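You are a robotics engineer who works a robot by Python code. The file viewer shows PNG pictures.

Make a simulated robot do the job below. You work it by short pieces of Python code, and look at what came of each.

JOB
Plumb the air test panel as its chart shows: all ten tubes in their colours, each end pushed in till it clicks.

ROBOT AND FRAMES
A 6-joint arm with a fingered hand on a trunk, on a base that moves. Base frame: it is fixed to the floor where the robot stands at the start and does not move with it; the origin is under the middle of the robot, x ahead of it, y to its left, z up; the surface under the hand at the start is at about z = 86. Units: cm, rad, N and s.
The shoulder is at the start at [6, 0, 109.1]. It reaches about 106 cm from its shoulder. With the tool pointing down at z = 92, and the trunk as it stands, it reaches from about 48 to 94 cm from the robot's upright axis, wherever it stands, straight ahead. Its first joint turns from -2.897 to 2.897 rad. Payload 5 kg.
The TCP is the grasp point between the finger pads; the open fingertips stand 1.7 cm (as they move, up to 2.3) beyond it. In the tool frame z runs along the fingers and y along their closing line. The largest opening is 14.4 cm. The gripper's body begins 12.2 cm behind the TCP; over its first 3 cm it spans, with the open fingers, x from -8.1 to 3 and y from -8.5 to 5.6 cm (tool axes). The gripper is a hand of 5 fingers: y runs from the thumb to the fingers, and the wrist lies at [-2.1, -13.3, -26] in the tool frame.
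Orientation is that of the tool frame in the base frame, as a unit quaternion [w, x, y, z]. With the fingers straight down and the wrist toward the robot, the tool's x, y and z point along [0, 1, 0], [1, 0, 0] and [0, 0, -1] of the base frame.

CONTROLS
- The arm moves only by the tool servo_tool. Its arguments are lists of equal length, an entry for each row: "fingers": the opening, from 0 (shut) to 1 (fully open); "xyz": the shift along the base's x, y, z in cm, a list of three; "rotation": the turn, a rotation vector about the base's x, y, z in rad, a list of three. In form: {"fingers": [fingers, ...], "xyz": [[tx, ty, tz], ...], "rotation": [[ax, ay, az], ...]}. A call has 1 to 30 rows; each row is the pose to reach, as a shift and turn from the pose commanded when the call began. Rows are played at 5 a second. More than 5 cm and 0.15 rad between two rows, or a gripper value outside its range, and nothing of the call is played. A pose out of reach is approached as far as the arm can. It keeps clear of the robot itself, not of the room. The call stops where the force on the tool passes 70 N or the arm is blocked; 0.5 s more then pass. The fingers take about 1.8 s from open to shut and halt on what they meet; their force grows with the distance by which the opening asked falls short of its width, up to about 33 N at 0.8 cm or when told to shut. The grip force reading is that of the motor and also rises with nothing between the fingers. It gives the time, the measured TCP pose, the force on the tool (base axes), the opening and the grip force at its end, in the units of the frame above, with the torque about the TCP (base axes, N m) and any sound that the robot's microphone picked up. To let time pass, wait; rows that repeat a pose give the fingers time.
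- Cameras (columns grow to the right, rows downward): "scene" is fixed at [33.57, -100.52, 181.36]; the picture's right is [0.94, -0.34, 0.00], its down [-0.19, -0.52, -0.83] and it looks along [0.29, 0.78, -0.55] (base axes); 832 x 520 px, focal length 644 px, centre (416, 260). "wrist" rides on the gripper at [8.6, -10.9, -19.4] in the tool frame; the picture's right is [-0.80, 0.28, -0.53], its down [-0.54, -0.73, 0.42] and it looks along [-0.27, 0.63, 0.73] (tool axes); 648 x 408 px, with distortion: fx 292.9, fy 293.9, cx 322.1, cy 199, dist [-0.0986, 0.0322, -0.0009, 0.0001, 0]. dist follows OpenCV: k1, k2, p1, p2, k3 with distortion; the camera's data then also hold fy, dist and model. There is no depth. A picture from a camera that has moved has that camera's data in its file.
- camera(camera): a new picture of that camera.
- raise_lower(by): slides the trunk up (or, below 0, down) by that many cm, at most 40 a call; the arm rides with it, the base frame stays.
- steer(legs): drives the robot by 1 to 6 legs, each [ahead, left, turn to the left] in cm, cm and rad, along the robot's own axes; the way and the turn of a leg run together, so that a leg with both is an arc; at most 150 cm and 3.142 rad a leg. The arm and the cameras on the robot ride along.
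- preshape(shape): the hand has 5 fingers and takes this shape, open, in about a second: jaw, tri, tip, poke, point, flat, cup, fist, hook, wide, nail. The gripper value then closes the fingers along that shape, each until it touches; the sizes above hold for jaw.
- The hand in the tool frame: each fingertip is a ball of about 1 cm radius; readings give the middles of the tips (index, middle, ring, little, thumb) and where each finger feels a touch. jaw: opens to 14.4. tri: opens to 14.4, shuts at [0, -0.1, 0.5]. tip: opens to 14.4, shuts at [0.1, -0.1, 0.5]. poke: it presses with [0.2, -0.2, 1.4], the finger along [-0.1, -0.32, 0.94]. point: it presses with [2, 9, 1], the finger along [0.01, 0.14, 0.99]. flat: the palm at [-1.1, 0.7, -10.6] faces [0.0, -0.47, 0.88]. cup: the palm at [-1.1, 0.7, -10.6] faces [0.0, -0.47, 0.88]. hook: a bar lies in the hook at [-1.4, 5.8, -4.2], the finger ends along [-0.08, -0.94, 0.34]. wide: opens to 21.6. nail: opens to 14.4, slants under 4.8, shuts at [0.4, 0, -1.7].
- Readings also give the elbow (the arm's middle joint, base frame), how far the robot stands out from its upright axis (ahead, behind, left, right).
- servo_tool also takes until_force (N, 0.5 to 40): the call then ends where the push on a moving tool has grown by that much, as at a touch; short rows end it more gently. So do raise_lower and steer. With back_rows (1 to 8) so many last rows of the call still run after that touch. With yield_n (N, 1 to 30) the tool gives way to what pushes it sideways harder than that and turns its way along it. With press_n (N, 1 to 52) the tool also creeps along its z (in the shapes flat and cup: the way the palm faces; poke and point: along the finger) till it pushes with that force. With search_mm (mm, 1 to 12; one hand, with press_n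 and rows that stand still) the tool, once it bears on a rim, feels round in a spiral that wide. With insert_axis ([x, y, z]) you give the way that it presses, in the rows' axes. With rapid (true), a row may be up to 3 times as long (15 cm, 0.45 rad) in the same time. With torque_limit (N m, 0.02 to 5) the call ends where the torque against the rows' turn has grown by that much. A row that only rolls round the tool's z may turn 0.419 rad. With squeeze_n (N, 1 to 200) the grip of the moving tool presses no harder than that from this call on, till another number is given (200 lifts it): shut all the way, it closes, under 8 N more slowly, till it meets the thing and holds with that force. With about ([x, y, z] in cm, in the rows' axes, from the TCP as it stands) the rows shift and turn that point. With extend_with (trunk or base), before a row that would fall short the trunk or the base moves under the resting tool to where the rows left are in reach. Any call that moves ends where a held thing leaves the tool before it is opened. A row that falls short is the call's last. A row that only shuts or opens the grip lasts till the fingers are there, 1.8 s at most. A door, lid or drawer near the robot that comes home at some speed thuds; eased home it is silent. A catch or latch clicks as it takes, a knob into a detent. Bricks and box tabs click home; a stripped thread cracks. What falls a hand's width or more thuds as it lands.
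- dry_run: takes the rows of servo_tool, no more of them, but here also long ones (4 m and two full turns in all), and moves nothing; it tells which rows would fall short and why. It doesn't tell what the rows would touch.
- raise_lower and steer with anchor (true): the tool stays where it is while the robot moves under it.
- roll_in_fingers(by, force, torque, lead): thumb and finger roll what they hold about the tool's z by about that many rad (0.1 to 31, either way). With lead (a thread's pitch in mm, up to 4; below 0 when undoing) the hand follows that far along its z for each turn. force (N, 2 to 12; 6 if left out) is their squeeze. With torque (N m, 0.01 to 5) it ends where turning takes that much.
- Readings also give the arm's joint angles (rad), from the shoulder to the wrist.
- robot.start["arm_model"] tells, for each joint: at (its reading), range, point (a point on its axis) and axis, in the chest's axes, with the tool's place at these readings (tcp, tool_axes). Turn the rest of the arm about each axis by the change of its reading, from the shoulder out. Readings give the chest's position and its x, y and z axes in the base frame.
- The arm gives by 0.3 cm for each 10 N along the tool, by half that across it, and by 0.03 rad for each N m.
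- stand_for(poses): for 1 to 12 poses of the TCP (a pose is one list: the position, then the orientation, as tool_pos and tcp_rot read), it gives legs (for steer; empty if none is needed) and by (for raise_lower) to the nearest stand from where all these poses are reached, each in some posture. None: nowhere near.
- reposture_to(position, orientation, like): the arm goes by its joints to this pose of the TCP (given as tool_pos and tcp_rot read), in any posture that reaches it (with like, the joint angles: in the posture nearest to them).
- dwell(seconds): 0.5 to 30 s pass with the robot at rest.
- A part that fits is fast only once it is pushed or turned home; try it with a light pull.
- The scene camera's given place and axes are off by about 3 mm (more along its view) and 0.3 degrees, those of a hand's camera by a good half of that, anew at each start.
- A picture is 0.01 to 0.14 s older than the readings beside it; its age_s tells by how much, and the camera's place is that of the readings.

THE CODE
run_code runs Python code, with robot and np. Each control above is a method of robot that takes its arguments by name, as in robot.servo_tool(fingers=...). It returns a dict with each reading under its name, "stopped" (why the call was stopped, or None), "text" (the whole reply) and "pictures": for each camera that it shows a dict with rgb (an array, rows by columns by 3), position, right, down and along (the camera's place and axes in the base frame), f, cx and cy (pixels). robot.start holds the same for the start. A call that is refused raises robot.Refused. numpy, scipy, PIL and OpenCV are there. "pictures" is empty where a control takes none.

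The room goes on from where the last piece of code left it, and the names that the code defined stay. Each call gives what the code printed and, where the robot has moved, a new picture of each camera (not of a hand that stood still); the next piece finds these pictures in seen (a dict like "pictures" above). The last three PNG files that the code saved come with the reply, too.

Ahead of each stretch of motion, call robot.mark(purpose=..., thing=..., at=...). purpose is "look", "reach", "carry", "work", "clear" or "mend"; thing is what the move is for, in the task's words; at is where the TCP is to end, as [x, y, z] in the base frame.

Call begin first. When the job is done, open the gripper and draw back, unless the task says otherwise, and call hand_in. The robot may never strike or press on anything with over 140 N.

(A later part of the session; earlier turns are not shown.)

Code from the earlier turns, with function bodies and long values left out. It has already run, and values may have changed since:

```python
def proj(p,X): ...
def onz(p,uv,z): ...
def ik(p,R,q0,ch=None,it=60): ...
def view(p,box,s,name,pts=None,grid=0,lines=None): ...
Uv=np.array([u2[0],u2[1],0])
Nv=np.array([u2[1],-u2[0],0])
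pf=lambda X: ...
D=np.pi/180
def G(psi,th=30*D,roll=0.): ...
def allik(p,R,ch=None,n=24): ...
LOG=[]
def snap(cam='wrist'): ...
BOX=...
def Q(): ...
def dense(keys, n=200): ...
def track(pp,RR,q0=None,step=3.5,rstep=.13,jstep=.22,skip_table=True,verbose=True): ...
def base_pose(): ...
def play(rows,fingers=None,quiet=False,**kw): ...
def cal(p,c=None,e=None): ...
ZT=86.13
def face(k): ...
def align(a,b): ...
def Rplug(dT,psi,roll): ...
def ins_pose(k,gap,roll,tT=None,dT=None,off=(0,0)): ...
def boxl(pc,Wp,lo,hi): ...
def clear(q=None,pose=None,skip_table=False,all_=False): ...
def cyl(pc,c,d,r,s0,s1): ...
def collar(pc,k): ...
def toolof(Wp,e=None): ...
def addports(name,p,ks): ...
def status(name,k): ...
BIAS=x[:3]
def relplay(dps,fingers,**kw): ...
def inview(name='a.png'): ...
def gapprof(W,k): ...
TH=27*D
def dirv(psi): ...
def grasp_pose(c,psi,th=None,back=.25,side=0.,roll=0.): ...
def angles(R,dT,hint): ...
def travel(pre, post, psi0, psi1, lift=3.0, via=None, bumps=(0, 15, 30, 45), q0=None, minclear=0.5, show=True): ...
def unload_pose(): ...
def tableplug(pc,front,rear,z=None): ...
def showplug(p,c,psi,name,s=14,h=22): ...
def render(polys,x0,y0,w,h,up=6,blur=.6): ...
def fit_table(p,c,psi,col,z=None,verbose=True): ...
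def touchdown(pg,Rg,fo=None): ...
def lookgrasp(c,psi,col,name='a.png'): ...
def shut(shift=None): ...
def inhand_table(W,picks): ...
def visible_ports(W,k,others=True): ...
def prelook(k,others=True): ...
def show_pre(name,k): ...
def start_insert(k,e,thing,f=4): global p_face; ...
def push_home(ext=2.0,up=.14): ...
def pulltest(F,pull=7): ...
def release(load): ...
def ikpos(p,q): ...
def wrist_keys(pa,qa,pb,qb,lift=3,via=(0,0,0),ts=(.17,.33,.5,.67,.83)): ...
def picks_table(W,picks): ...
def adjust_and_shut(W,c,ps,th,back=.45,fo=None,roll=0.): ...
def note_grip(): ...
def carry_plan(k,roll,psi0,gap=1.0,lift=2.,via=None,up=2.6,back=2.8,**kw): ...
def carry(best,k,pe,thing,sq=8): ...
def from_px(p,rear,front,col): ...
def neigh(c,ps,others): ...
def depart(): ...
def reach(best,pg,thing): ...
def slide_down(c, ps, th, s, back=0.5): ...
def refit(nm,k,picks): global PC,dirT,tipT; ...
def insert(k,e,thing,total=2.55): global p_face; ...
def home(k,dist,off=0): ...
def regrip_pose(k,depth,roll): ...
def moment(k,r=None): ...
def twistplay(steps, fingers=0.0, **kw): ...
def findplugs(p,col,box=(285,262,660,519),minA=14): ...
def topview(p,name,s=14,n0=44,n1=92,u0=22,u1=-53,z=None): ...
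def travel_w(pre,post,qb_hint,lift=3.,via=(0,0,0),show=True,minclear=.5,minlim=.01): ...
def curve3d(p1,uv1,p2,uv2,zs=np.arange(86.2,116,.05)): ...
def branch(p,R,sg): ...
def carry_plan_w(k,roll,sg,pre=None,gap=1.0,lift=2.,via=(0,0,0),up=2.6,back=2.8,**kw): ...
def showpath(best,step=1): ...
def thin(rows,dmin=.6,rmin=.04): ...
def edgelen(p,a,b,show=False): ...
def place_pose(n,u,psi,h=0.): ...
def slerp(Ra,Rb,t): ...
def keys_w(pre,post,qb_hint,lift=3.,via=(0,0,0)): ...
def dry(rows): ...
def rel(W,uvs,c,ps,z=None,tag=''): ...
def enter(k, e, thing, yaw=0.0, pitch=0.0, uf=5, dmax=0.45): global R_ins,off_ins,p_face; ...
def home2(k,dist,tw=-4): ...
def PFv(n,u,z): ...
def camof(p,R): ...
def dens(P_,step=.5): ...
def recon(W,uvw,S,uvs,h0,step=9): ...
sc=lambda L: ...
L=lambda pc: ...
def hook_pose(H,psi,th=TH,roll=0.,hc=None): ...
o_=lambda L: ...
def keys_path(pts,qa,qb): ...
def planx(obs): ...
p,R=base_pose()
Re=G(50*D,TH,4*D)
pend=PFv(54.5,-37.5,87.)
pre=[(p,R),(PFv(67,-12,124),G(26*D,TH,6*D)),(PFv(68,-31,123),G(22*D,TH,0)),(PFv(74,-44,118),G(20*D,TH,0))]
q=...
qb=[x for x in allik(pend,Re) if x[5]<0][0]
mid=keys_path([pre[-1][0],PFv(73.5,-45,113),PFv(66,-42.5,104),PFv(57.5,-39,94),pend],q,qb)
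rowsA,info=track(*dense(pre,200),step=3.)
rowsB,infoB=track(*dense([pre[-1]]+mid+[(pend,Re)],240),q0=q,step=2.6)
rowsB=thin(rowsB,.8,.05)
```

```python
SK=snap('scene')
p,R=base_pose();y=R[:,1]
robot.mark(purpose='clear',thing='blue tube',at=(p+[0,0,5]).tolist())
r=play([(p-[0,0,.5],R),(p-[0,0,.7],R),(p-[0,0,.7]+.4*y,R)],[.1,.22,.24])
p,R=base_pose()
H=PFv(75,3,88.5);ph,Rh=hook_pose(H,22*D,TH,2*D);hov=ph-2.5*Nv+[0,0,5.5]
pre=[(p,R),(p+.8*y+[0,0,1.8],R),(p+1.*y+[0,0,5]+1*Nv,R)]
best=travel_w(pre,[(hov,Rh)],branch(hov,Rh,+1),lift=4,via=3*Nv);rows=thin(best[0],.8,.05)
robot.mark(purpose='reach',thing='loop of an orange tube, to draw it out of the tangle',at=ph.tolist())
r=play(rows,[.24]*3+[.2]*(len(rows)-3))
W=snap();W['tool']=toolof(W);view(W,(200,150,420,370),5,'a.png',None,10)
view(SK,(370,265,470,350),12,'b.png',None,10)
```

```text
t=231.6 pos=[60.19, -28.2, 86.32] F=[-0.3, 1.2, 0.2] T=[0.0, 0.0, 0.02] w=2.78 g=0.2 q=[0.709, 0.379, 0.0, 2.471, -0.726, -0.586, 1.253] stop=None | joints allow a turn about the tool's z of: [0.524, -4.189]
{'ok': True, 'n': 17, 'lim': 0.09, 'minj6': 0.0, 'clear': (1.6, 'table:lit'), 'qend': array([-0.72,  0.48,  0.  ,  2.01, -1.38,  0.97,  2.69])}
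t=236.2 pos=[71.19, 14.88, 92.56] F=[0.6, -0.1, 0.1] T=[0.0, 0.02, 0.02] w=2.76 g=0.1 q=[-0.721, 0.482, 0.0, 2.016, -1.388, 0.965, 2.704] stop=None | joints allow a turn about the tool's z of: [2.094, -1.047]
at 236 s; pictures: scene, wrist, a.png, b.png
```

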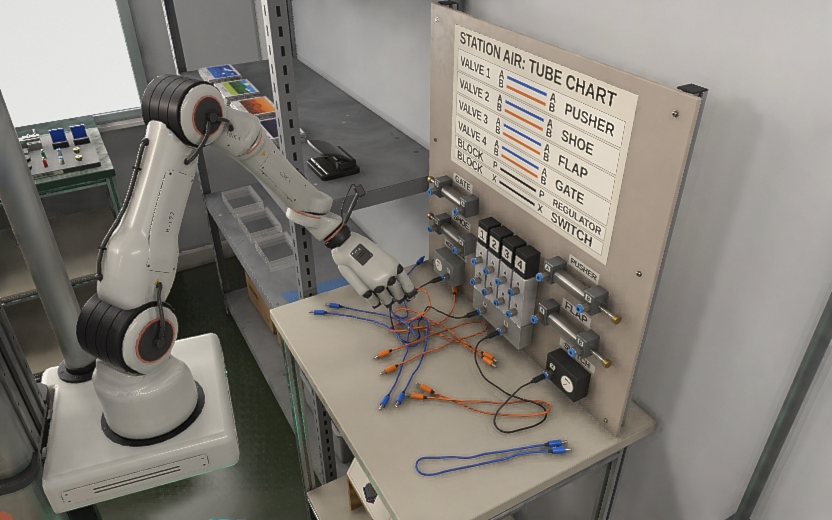

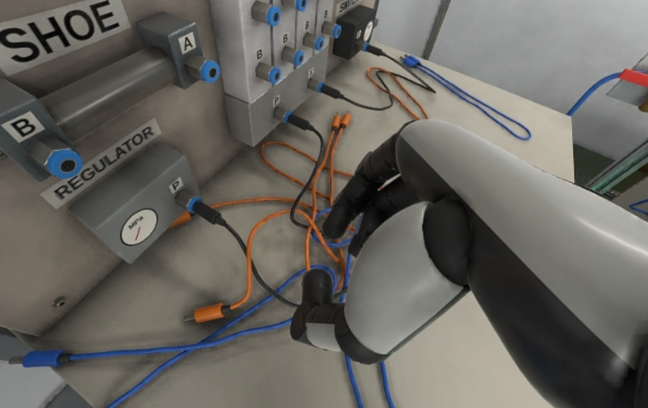

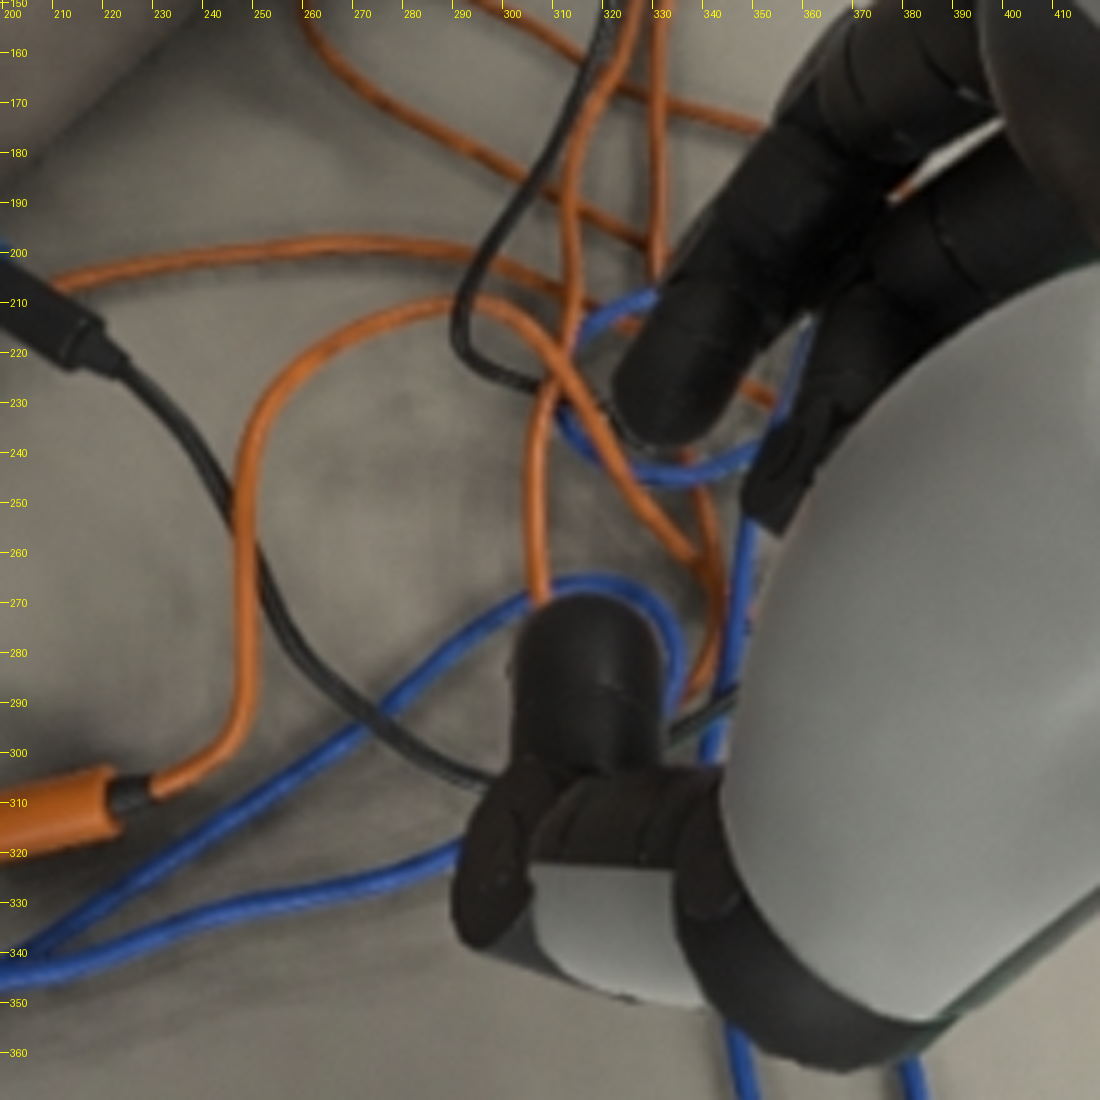

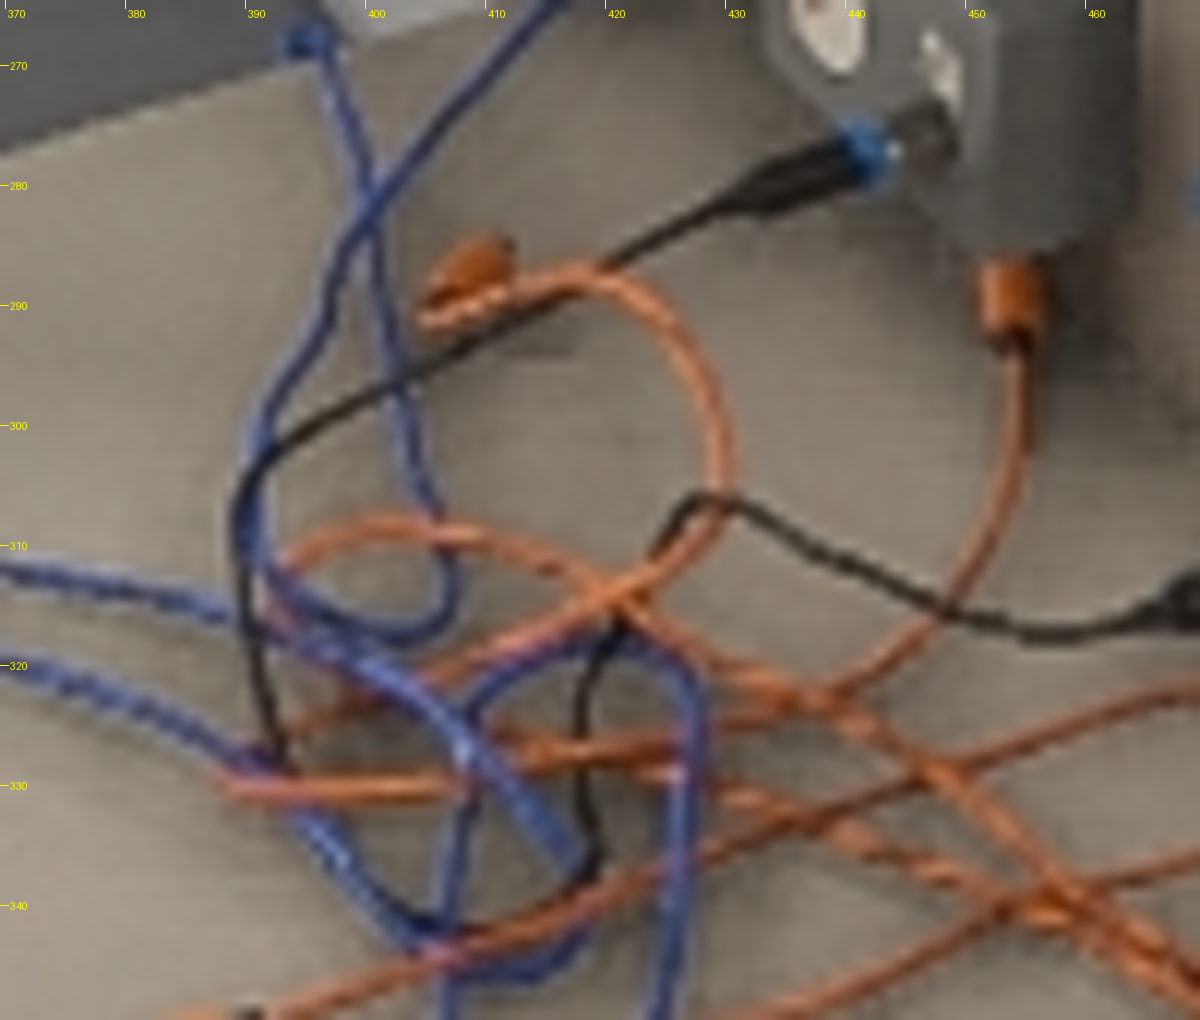

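```python
so=[(424,316.5),(420,314),(415,311.3),(409,309.3),(403,308.3),(398,309),(394,311),(391.8,314),(393.5,317.5),(399,321.5),(410,326),(420,328)]
zs=np.arange(86.2,91,.05)
print('O56');Xa=curve3d(W,[(310,228),(307,238),(306.5,248),(307,258),(307.7,267),(337.5,287),(342,277),(342,266),(339,250)],SK,so,zs)
print('B12');Xb=curve3d(W,[(280,287),(295,275),(308,268),(318,265.8),(328,269),(334,278),(334,288)],SK,[(402,295),(404,304),(406.5,311),(406.5,315.5),(403,317.7),(398,316.5),(393,313),(391,307)],zs)
print('K');Xk=curve3d(W,[(253,265),(260,280),(274,294),(296,306),(335,297),(345,289)],SK,[(420,287),(410,292),(400,297.5),(392,303),(389.7,308),(390,315),(391.5,323),(393,329)],zs)
print('o1leg');Xo=curve3d(W,[(308,219),(316,230),(324,245),(335,259)],SK,[(429,305),(426,310.5),(420,314.5),(410,319.5),(400,323.5),(393,326)],zs)
pc=cal(SK)
for uv in so[2:9]: print(uv,[pf(onz(pc,uv,ZT+h)).round(1)[:2] for h in (1,1.5,2,2.5)])
```

```text
O56
(310, 228) [76.  -1.7 88. ] 0.0
(307, 238) [75.7 -0.5 87.9] 0.1
(306.5, 248) [75.1  0.5 88. ] 0.0
(307, 258) [74.5  1.4 88. ] 0.0
(307.7, 267) [74.   2.1 87.9] 0.1
(337.5, 287) [70.7  2.1 87.2] 0.0
(342, 277) [70.8  0.8 86.9] 0.0
(342, 266) [71.3 -0.3 86.6] 0.1
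(339, 250) [72.1  0.  90. ] 0.1
B12
(280, 287) [75.2  5.  87.5] 0.0
(295, 275) [74.5  3.6 88.3] 0.1
(308, 268) [74.2  1.6 86.5] 0.0
(318, 265.8) [73.4  0.9 86.6] 0.0
(328, 269) [72.4  0.8 86.8] 0.1
(334, 278) [71.4  1.5 87.3] 0.1
(334, 288) [70.8  3.  88.9] 0.0
K
(253, 265) [77.9  5.2 89.7] 0.1
(260, 280) [76.8  5.8 88.9] 0.0
(274, 294) [75.2  6.1 88.3] 0.1
(296, 306) [73.   5.8 87.8] 0.1
(335, 297) [70.4  2.7 86.3] 0.0
(345, 289) [70.   1.5 86.2] 0.0
o1leg
(308, 219) [76.6 -2.2 88.6] 0.0
(316, 230) [75.4 -1.8 88. ] 0.2
(324, 245) [74.  -1.2 87.1] 0.1
(335, 259) [72.3 -0.7 86.5] 0.1
(415, 311.3) [array([76.1,  0.8]), array([75.7,  0.3]), array([75.4, -0.3]), array([75.1, -0.8])]
(409, 309.3) [array([75.2,  2.2]), array([74.9,  1.7]), array([74.6,  1.1]), array([74.3,  0.5])]
(403, 308.3) [array([74.1,  3.3]), array([73.8,  2.7]), array([73.5,  2.1]), array([73.2,  1.6])]
(398, 309) [array([73. ,  3.6]), array([72.7,  3.1]), array([72.4,  2.5]), array([72.1,  1.9])]
(394, 311) [array([71.8,  3.4]), array([71.5,  2.8]), array([71.2,  2.3]), array([70.9,  1.7])]
(391.8, 314) [array([70.8,  2.7]), array([70.5,  2.1]), array([70.2,  1.5]), array([69.9,  1. ])]
(393.5, 317.5) [array([70.5,  1.3]), array([70.2,  0.7]), array([70. ,  0.2]), array([69.7, -0.4])]
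at 236 s; pictures: none, as the robot has not moved
```

```python
Rh=G(20*D,TH,1*D);ph=PFv(73.55,.95,ZT+1.5)-Rh@np.array([.42,1.92,-1.6])-BIAS
print(clear(ik(ph,Rh,Q())[0],all_=True),pf(ph+BIAS+Rh@np.array([.35,-2.,-1.7])))
p,R=base_pose()
rows,info=track(*dense([(p,R),(ph+[0,0,3.2]-.2*Nv,Rh),(ph+[0,0,1.6],Rh)]),step=1.6)
r=play(rows,np.linspace(.18,.13,len(rows)))
r=play([(ph+[0,0,z],Rh) for z in (1.2,.8,.45,.2,0)],.13,until_force=3)
W=snap();view(W,(275,205,375,310),9,'b.png',None,10)
r=relplay([np.zeros(3)]*2,0.0,squeeze_n=8);print(r['fingertips'])
W=snap();view(W,(275,205,375,310),9,'a.png',None,10)
```

```text
[(1.0, 'table:idx'), (4.0, 'board:wrist'), (4.0, 'post:wrist'), (9.0, 'reg:idx')] [72.73  4.78 87.76]
{'ok': True, 'n': 6, 'lim': 0.2, 'minj6': 0.97, 'clear': (3.1, 'table:lit'), 'qend': array([-0.72,  0.62,  0.  ,  1.95, -1.43,  0.97,  2.8 ])}
t=237.9 pos=[71.9, 14.93, 87.6] F=[0.3, 0.9, 0.0] T=[0.02, 0.0, -0.01] w=1.93 g=0.0 q=[-0.723, 0.616, 0.0, 1.962, -1.438, 0.962, 2.81] stop=None | joints allow a turn about the tool's z of: [2.094, -1.047]
t=239.2 pos=[71.77, 14.94, 85.96] F=[1.4, -0.6, 1.3] T=[0.0, 0.03, 0.0] w=1.81 g=0.2 q=[-0.723, 0.653, 0.0, 1.955, -1.459, 0.948, 2.852] stop=None | joints allow a turn about the tool's z of: [2.094, -1.047]
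t=240.9 pos=[71.74, 14.96, 85.99] F=[0.3, 0.3, 0.3] T=[0.02, 0.01, 0.03] w=0.02 g=7.2 q=[-0.723, 0.651, 0.0, 1.955, -1.457, 0.949, 2.852] stop=None | mean force: [0.06, 0.04, 0.66] | joints allow a turn about the tool's z of: [2.094, -1.047]
[[0.43, 0.73, -1.39], [-1.2, -0.59, -6.77], [-3.47, -0.97, -7.82], [-5.26, -1.19, -8.79], [0.31, -0.83, -1.59]]
at 241 s; pictures: scene, wrist, b.png, a.png
```

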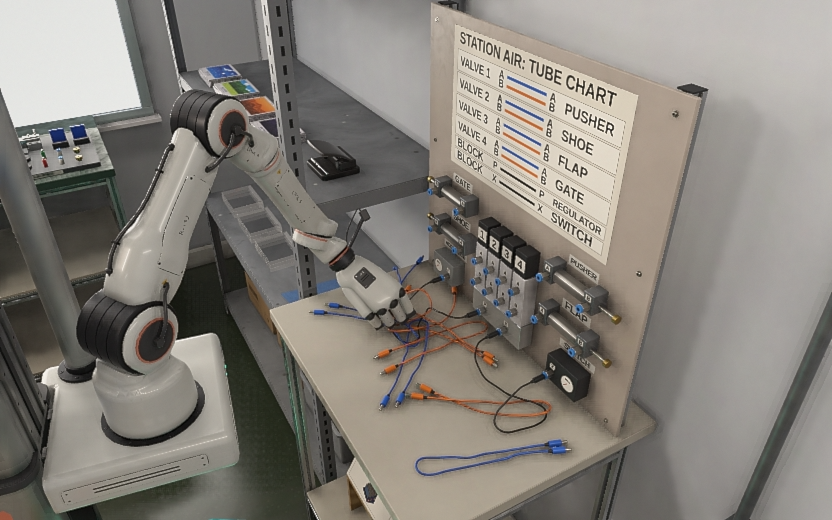

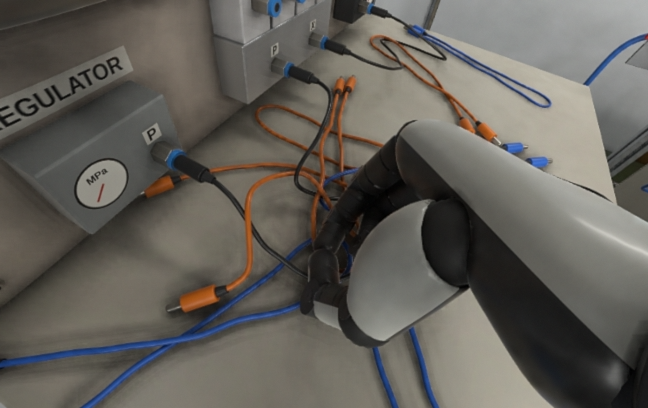

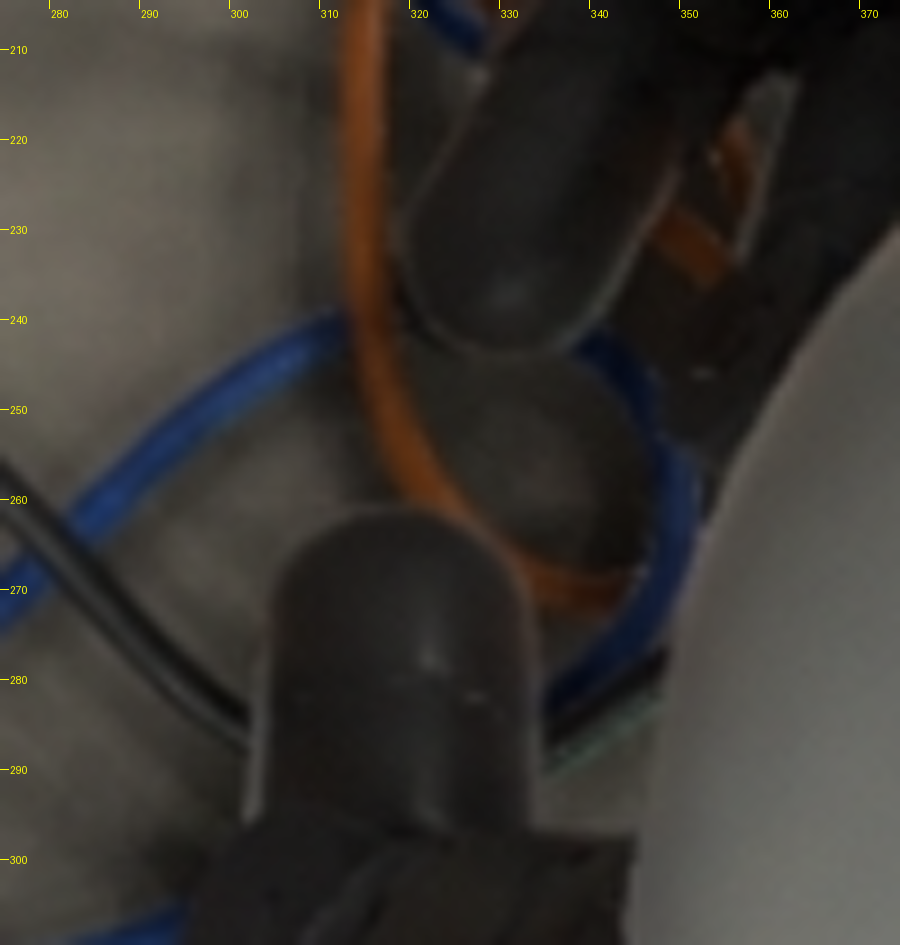

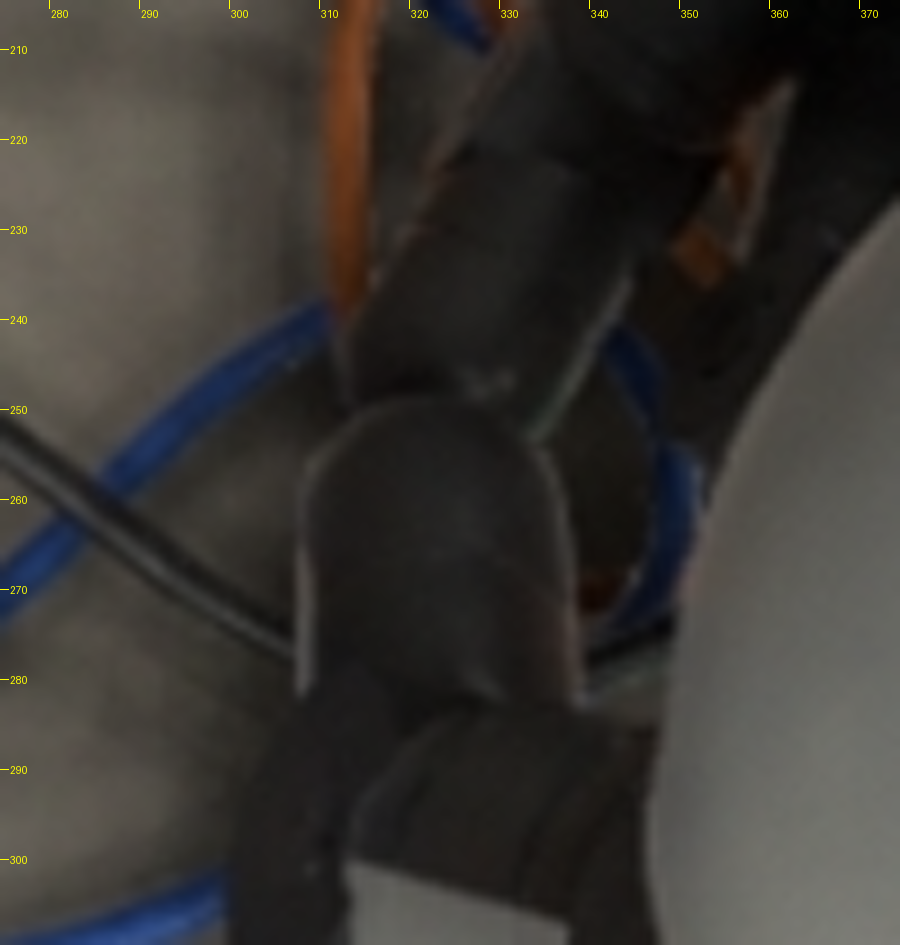

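```python
Wb=[p_ for k_,p_ in LOG if k_=='wrist'][-2];pc=cal(Wb)
Cv=np.array([PFv(*x) for x in [(76,-1.7,88),(75.7,-.5,87.9),(75.1,.5,88),(74.5,1.4,88),(74,2.1,87.9),(72.8,2.7,87.7),(71.5,2.7,87.45),(70.7,2.1,87.2)]])
P0,R0=toolof(Wb)
view(Wb,(275,185,385,310),9,'a.png',{str(i):proj(pc,P0+R0@np.array(t)) for i,t in enumerate([[.42,1.92,-1.6],[.35,-2,-1.7]])},10,[proj(pc,Cv),proj(pc,Cv-[0,0,1]),proj(pc,Xb[2:6]),proj(pc,Xk[:4])])
view(seen['scene'],(385,290,450,345),16,'b.png',None,10,[proj(cal(SK),Cv)])
```

```text
at 241 s; pictures: a.png, b.png
```

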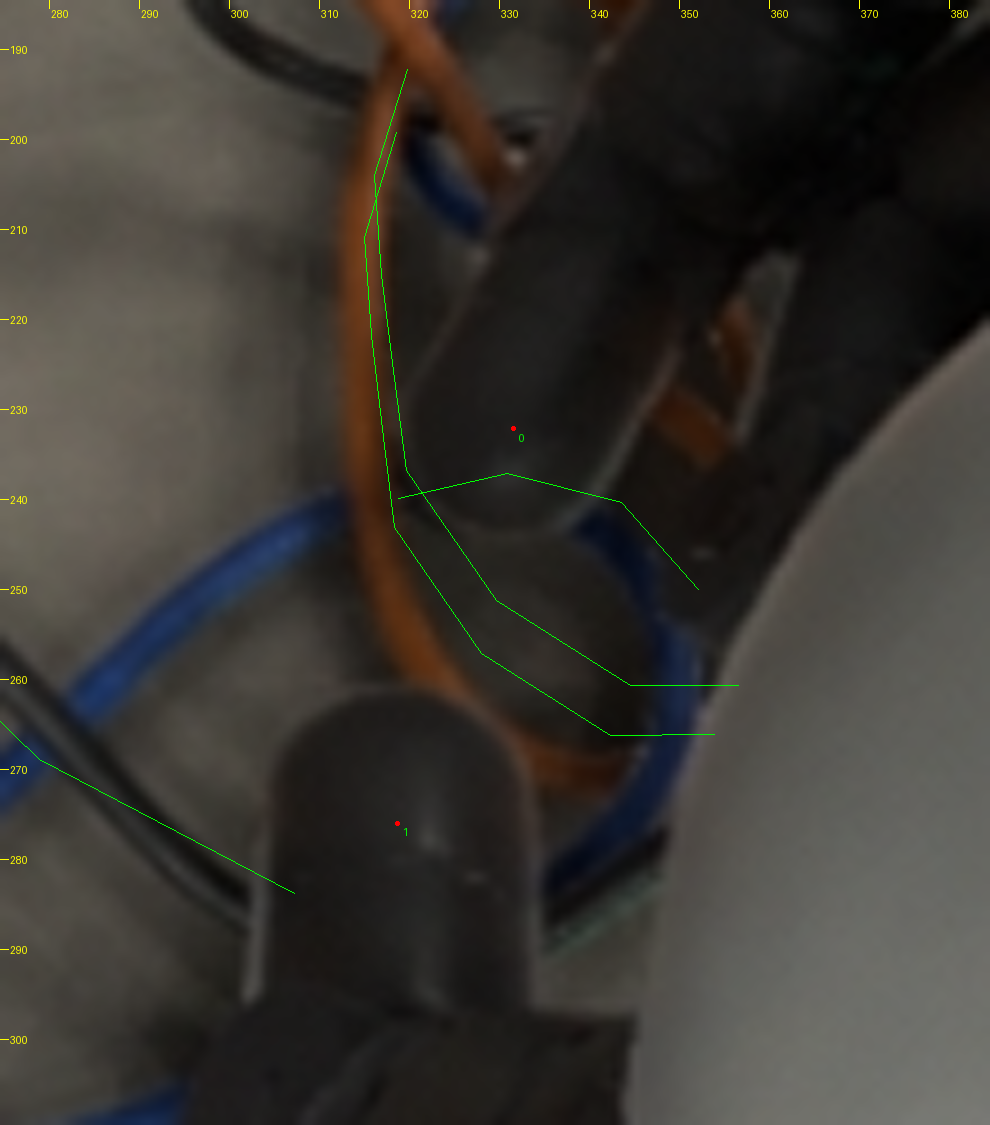

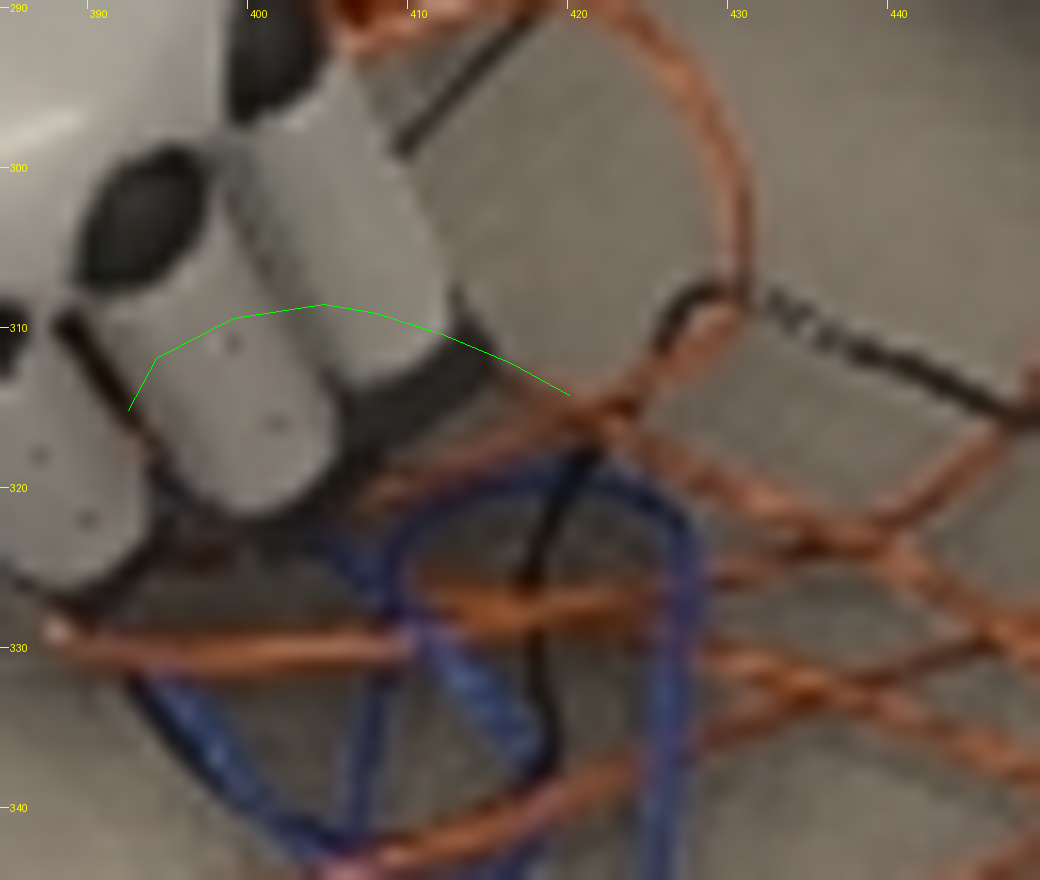

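```python
Rh=G(22*D,TH,-5*D);IB=np.array([.38,2.2,-1.55])
pa=PFv(72.65,.4,ZT+1.5)-Rh@IB-BIAS;pb=PFv(73.6,.75,ZT+1.5)-Rh@IB-BIAS
print(clear(ik(pb,Rh,Q())[0],all_=True),pf(pb+BIAS+Rh@np.array([.35,-2.25,-1.7])))
robot.mark(purpose='mend',thing='loop of an orange tube',at=pb.tolist())
p,R=base_pose()
r=play([(p+[0,0,.6],R),(p+[0,0,1.4],slerp(R,Rh,.4)),((p+pa)/2+[0,0,1.9],slerp(R,Rh,.8)),(pa+[0,0,1.8],Rh)],[.07,.13,.15,.15])
W=snap();pc=cal(W);view(W,(275,195,385,310),9,'a.png',None,10,[proj(pc,Cv),proj(pc,Xb[2:6])])
```

```text
[(1.0, 'table:thb2'), (2.4, 'board:wrist'), (2.4, 'post:wrist'), (9.0, 'reg:idx')] [72.54  5.07 87.36]
t=242.3 pos=[71.01, 14.41, 87.67] F=[0.3, 0.4, -0.6] T=[-0.01, -0.05, 0.0] w=1.9 g=0.1 q=[-0.764, 0.634, 0.0, 1.983, -1.543, 1.061, 2.824] stop=None | joints allow a turn about the tool's z of: [1.571, -1.047]
at 242 s; pictures: scene, wrist, a.png
```

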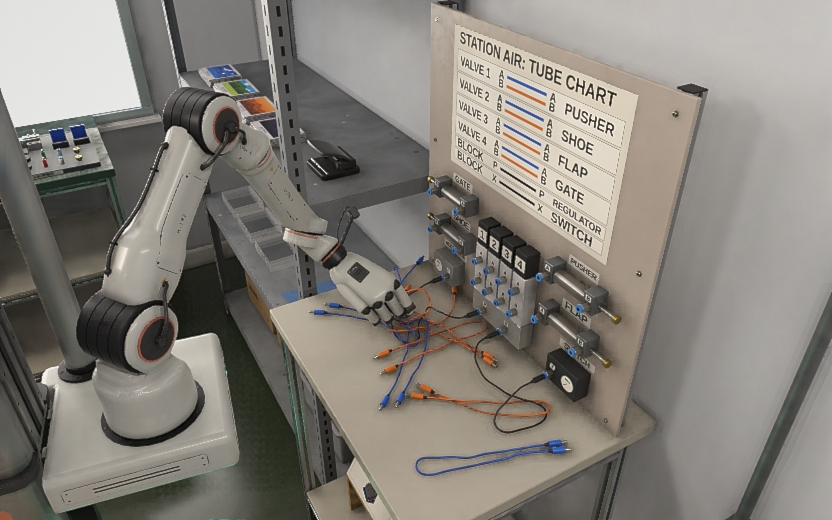

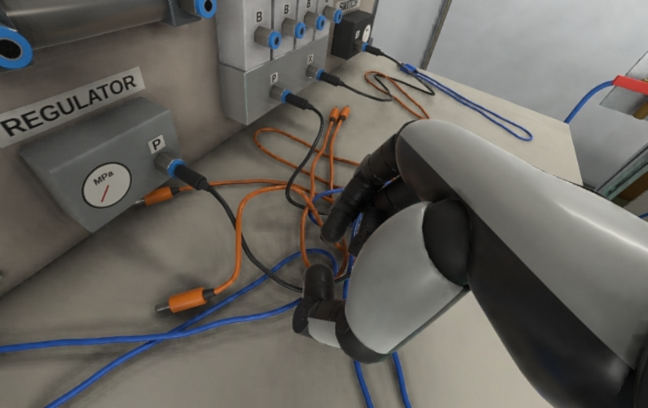

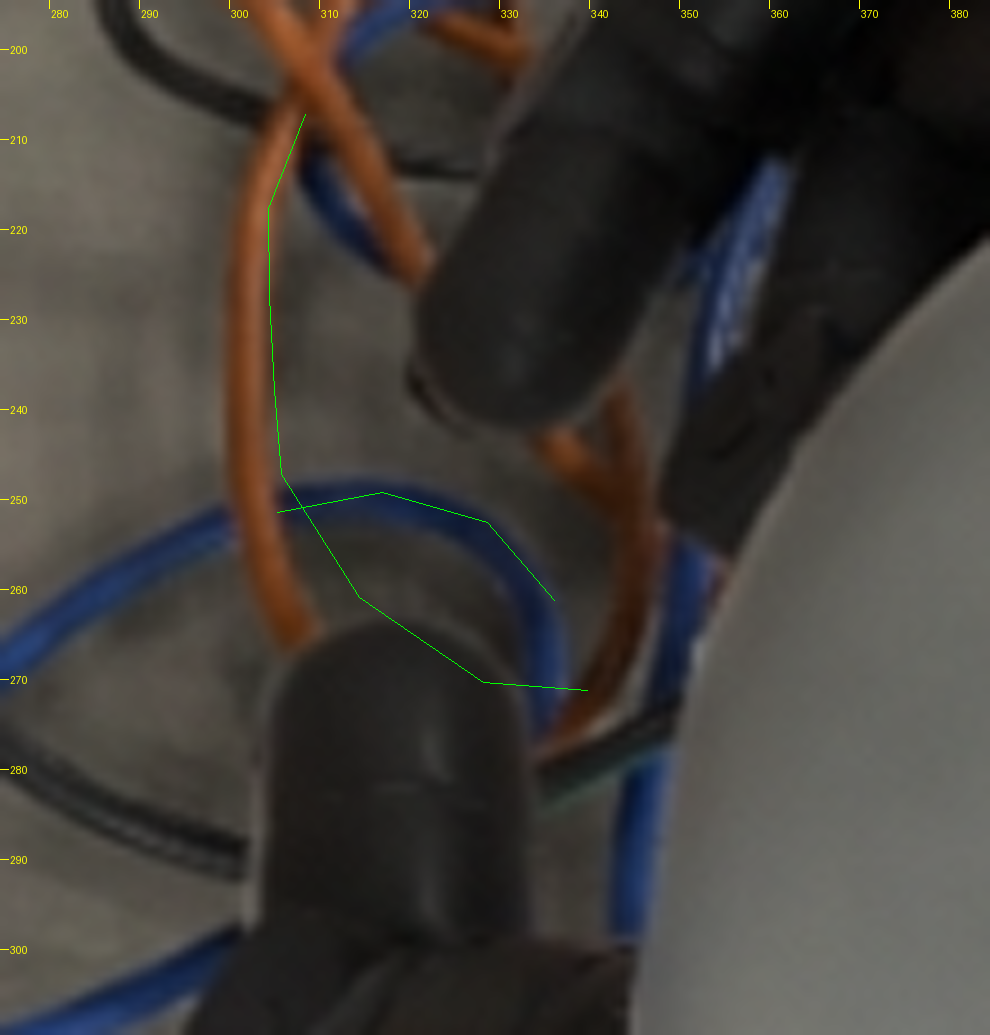

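```python
W1=W;Rh2=G(20*D,TH,7*D);pa=PFv(72.9,.6,ZT+1.45)-Rh2@IB-BIAS;p,R=base_pose()
r=play([(p+(pa+[0,0,1.6]-p)*t,slerp(R,Rh2,t)) for t in (.35,.75,1)],.17)
W=snap();pc=cal(W);view(W,(275,195,385,310),9,'a.png',None,10,[proj(pc,Cv),proj(pc,Xb[2:6])])
view(seen['scene'],(385,290,450,345),16,'b.png',None,10,[proj(cal(SK),Cv)])
```

```text
t=243.4 pos=[71.22, 14.74, 87.9] F=[0.0, 0.8, -0.2] T=[-0.03, 0.03, -0.04] w=2.41 g=0.1 q=[-0.688, 0.56, 0.0, 2.012, -1.37, 0.843, 2.833] stop=None | joints allow a turn about the tool's z of: [4.712, -0.349]
at 243 s; pictures: scene, wrist, a.png, b.png
```

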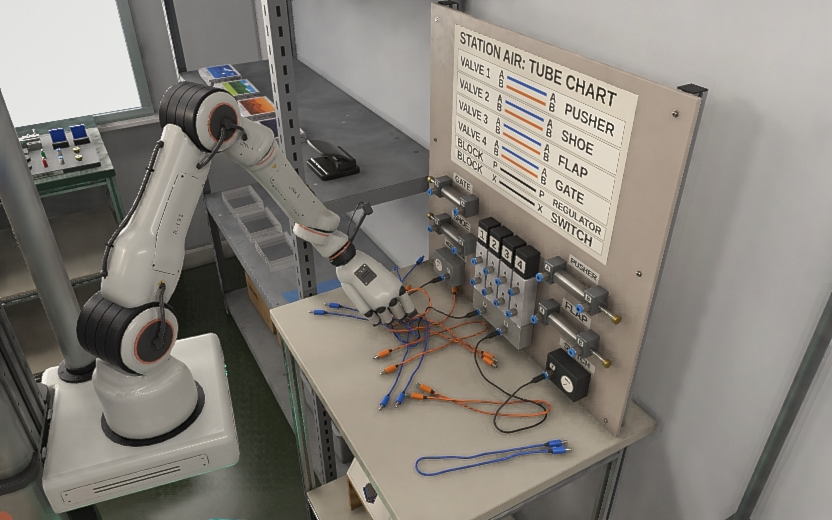

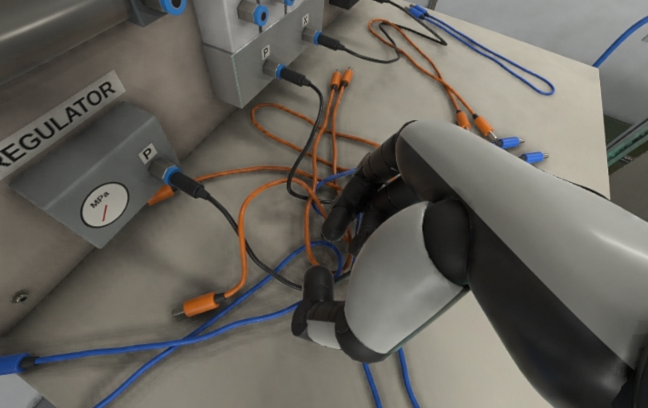

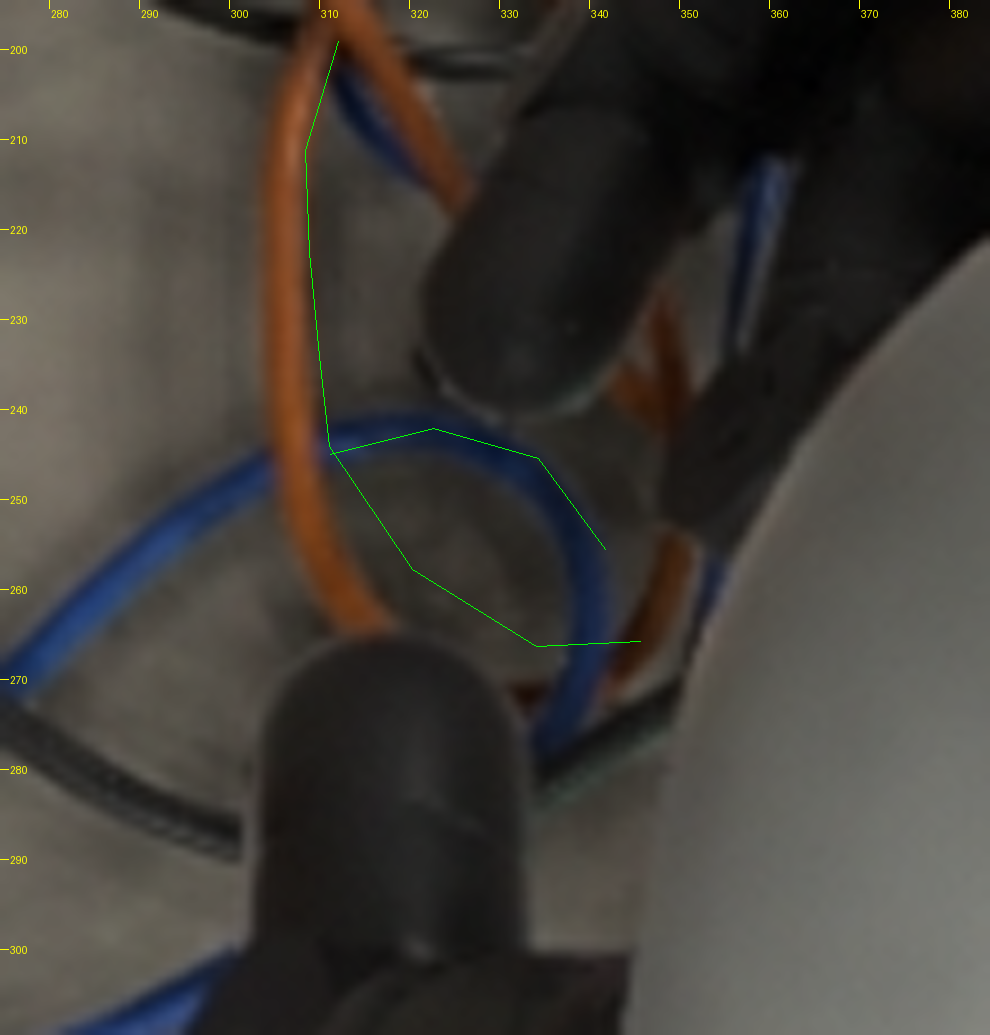

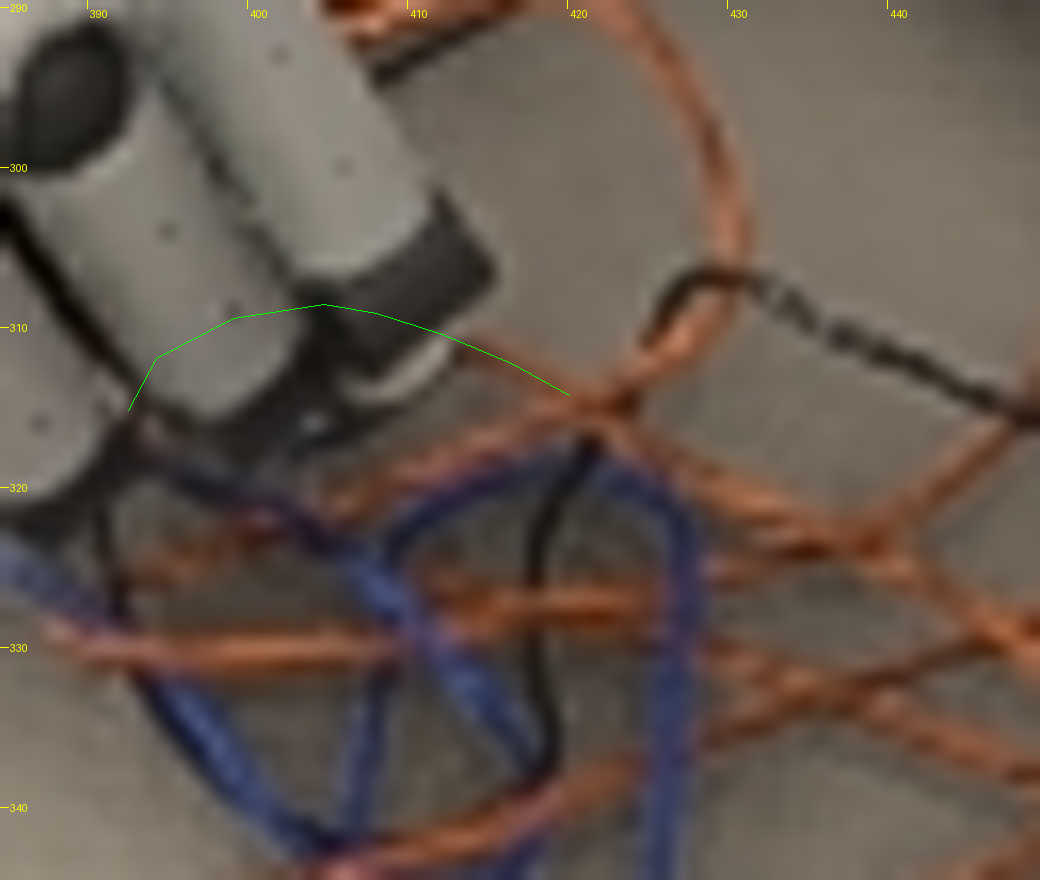

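```python
IB=np.array([.4,2.1,-1.57])
pa=PFv(72.9,.65,ZT+1.5)-Rh2@IB-BIAS;pb=PFv(73.75,1.25,ZT+1.5)-Rh2@IB-BIAS
r=play([(pa+[0,0,z],Rh2) for z in (1.1,.6,.2)]+[(pa+(pb-pa)*t,Rh2) for t in (.15,.55,.9,1)],.145,until_force=4)
W=snap();view(W,(275,205,375,310),9,'b.png',None,10,[proj(cal(W),Cv+.3*Nv+.4*Uv)])
r=relplay([np.zeros(3)]*2,0.0,squeeze_n=8);print(r['fingertips'])
W=snap();view(W,(275,205,375,310),9,'a.png',None,10)
```

```text
t=245.1 pos=[71.74, 15.55, 86.31] F=[-0.9, 0.5, 0.1] T=[0.01, 0.01, 0.0] w=2.03 g=0.1 q=[-0.689, 0.613, 0.0, 1.972, -1.381, 0.84, 2.85] stop=None | joints allow a turn about the tool's z of: [4.712, -0.349]
t=247.3 pos=[71.79, 15.55, 86.31] F=[-0.5, 0.1, 1.0] T=[-0.01, -0.03, -0.03] w=0.0 g=5.3 q=[-0.688, 0.613, 0.0, 1.972, -1.382, 0.838, 2.85] stop=None | mean force: [-0.15, -0.14, 0.18] | joints allow a turn about the tool's z of: [4.712, -0.349]
[[0.5, 0.82, -1.42], [-1.14, -0.62, -6.64], [-3.47, -1.0, -7.84], [-5.13, -1.13, -8.85], [0.18, -0.86, -1.63]]
at 248 s; pictures: scene, wrist, b.png, a.png
```

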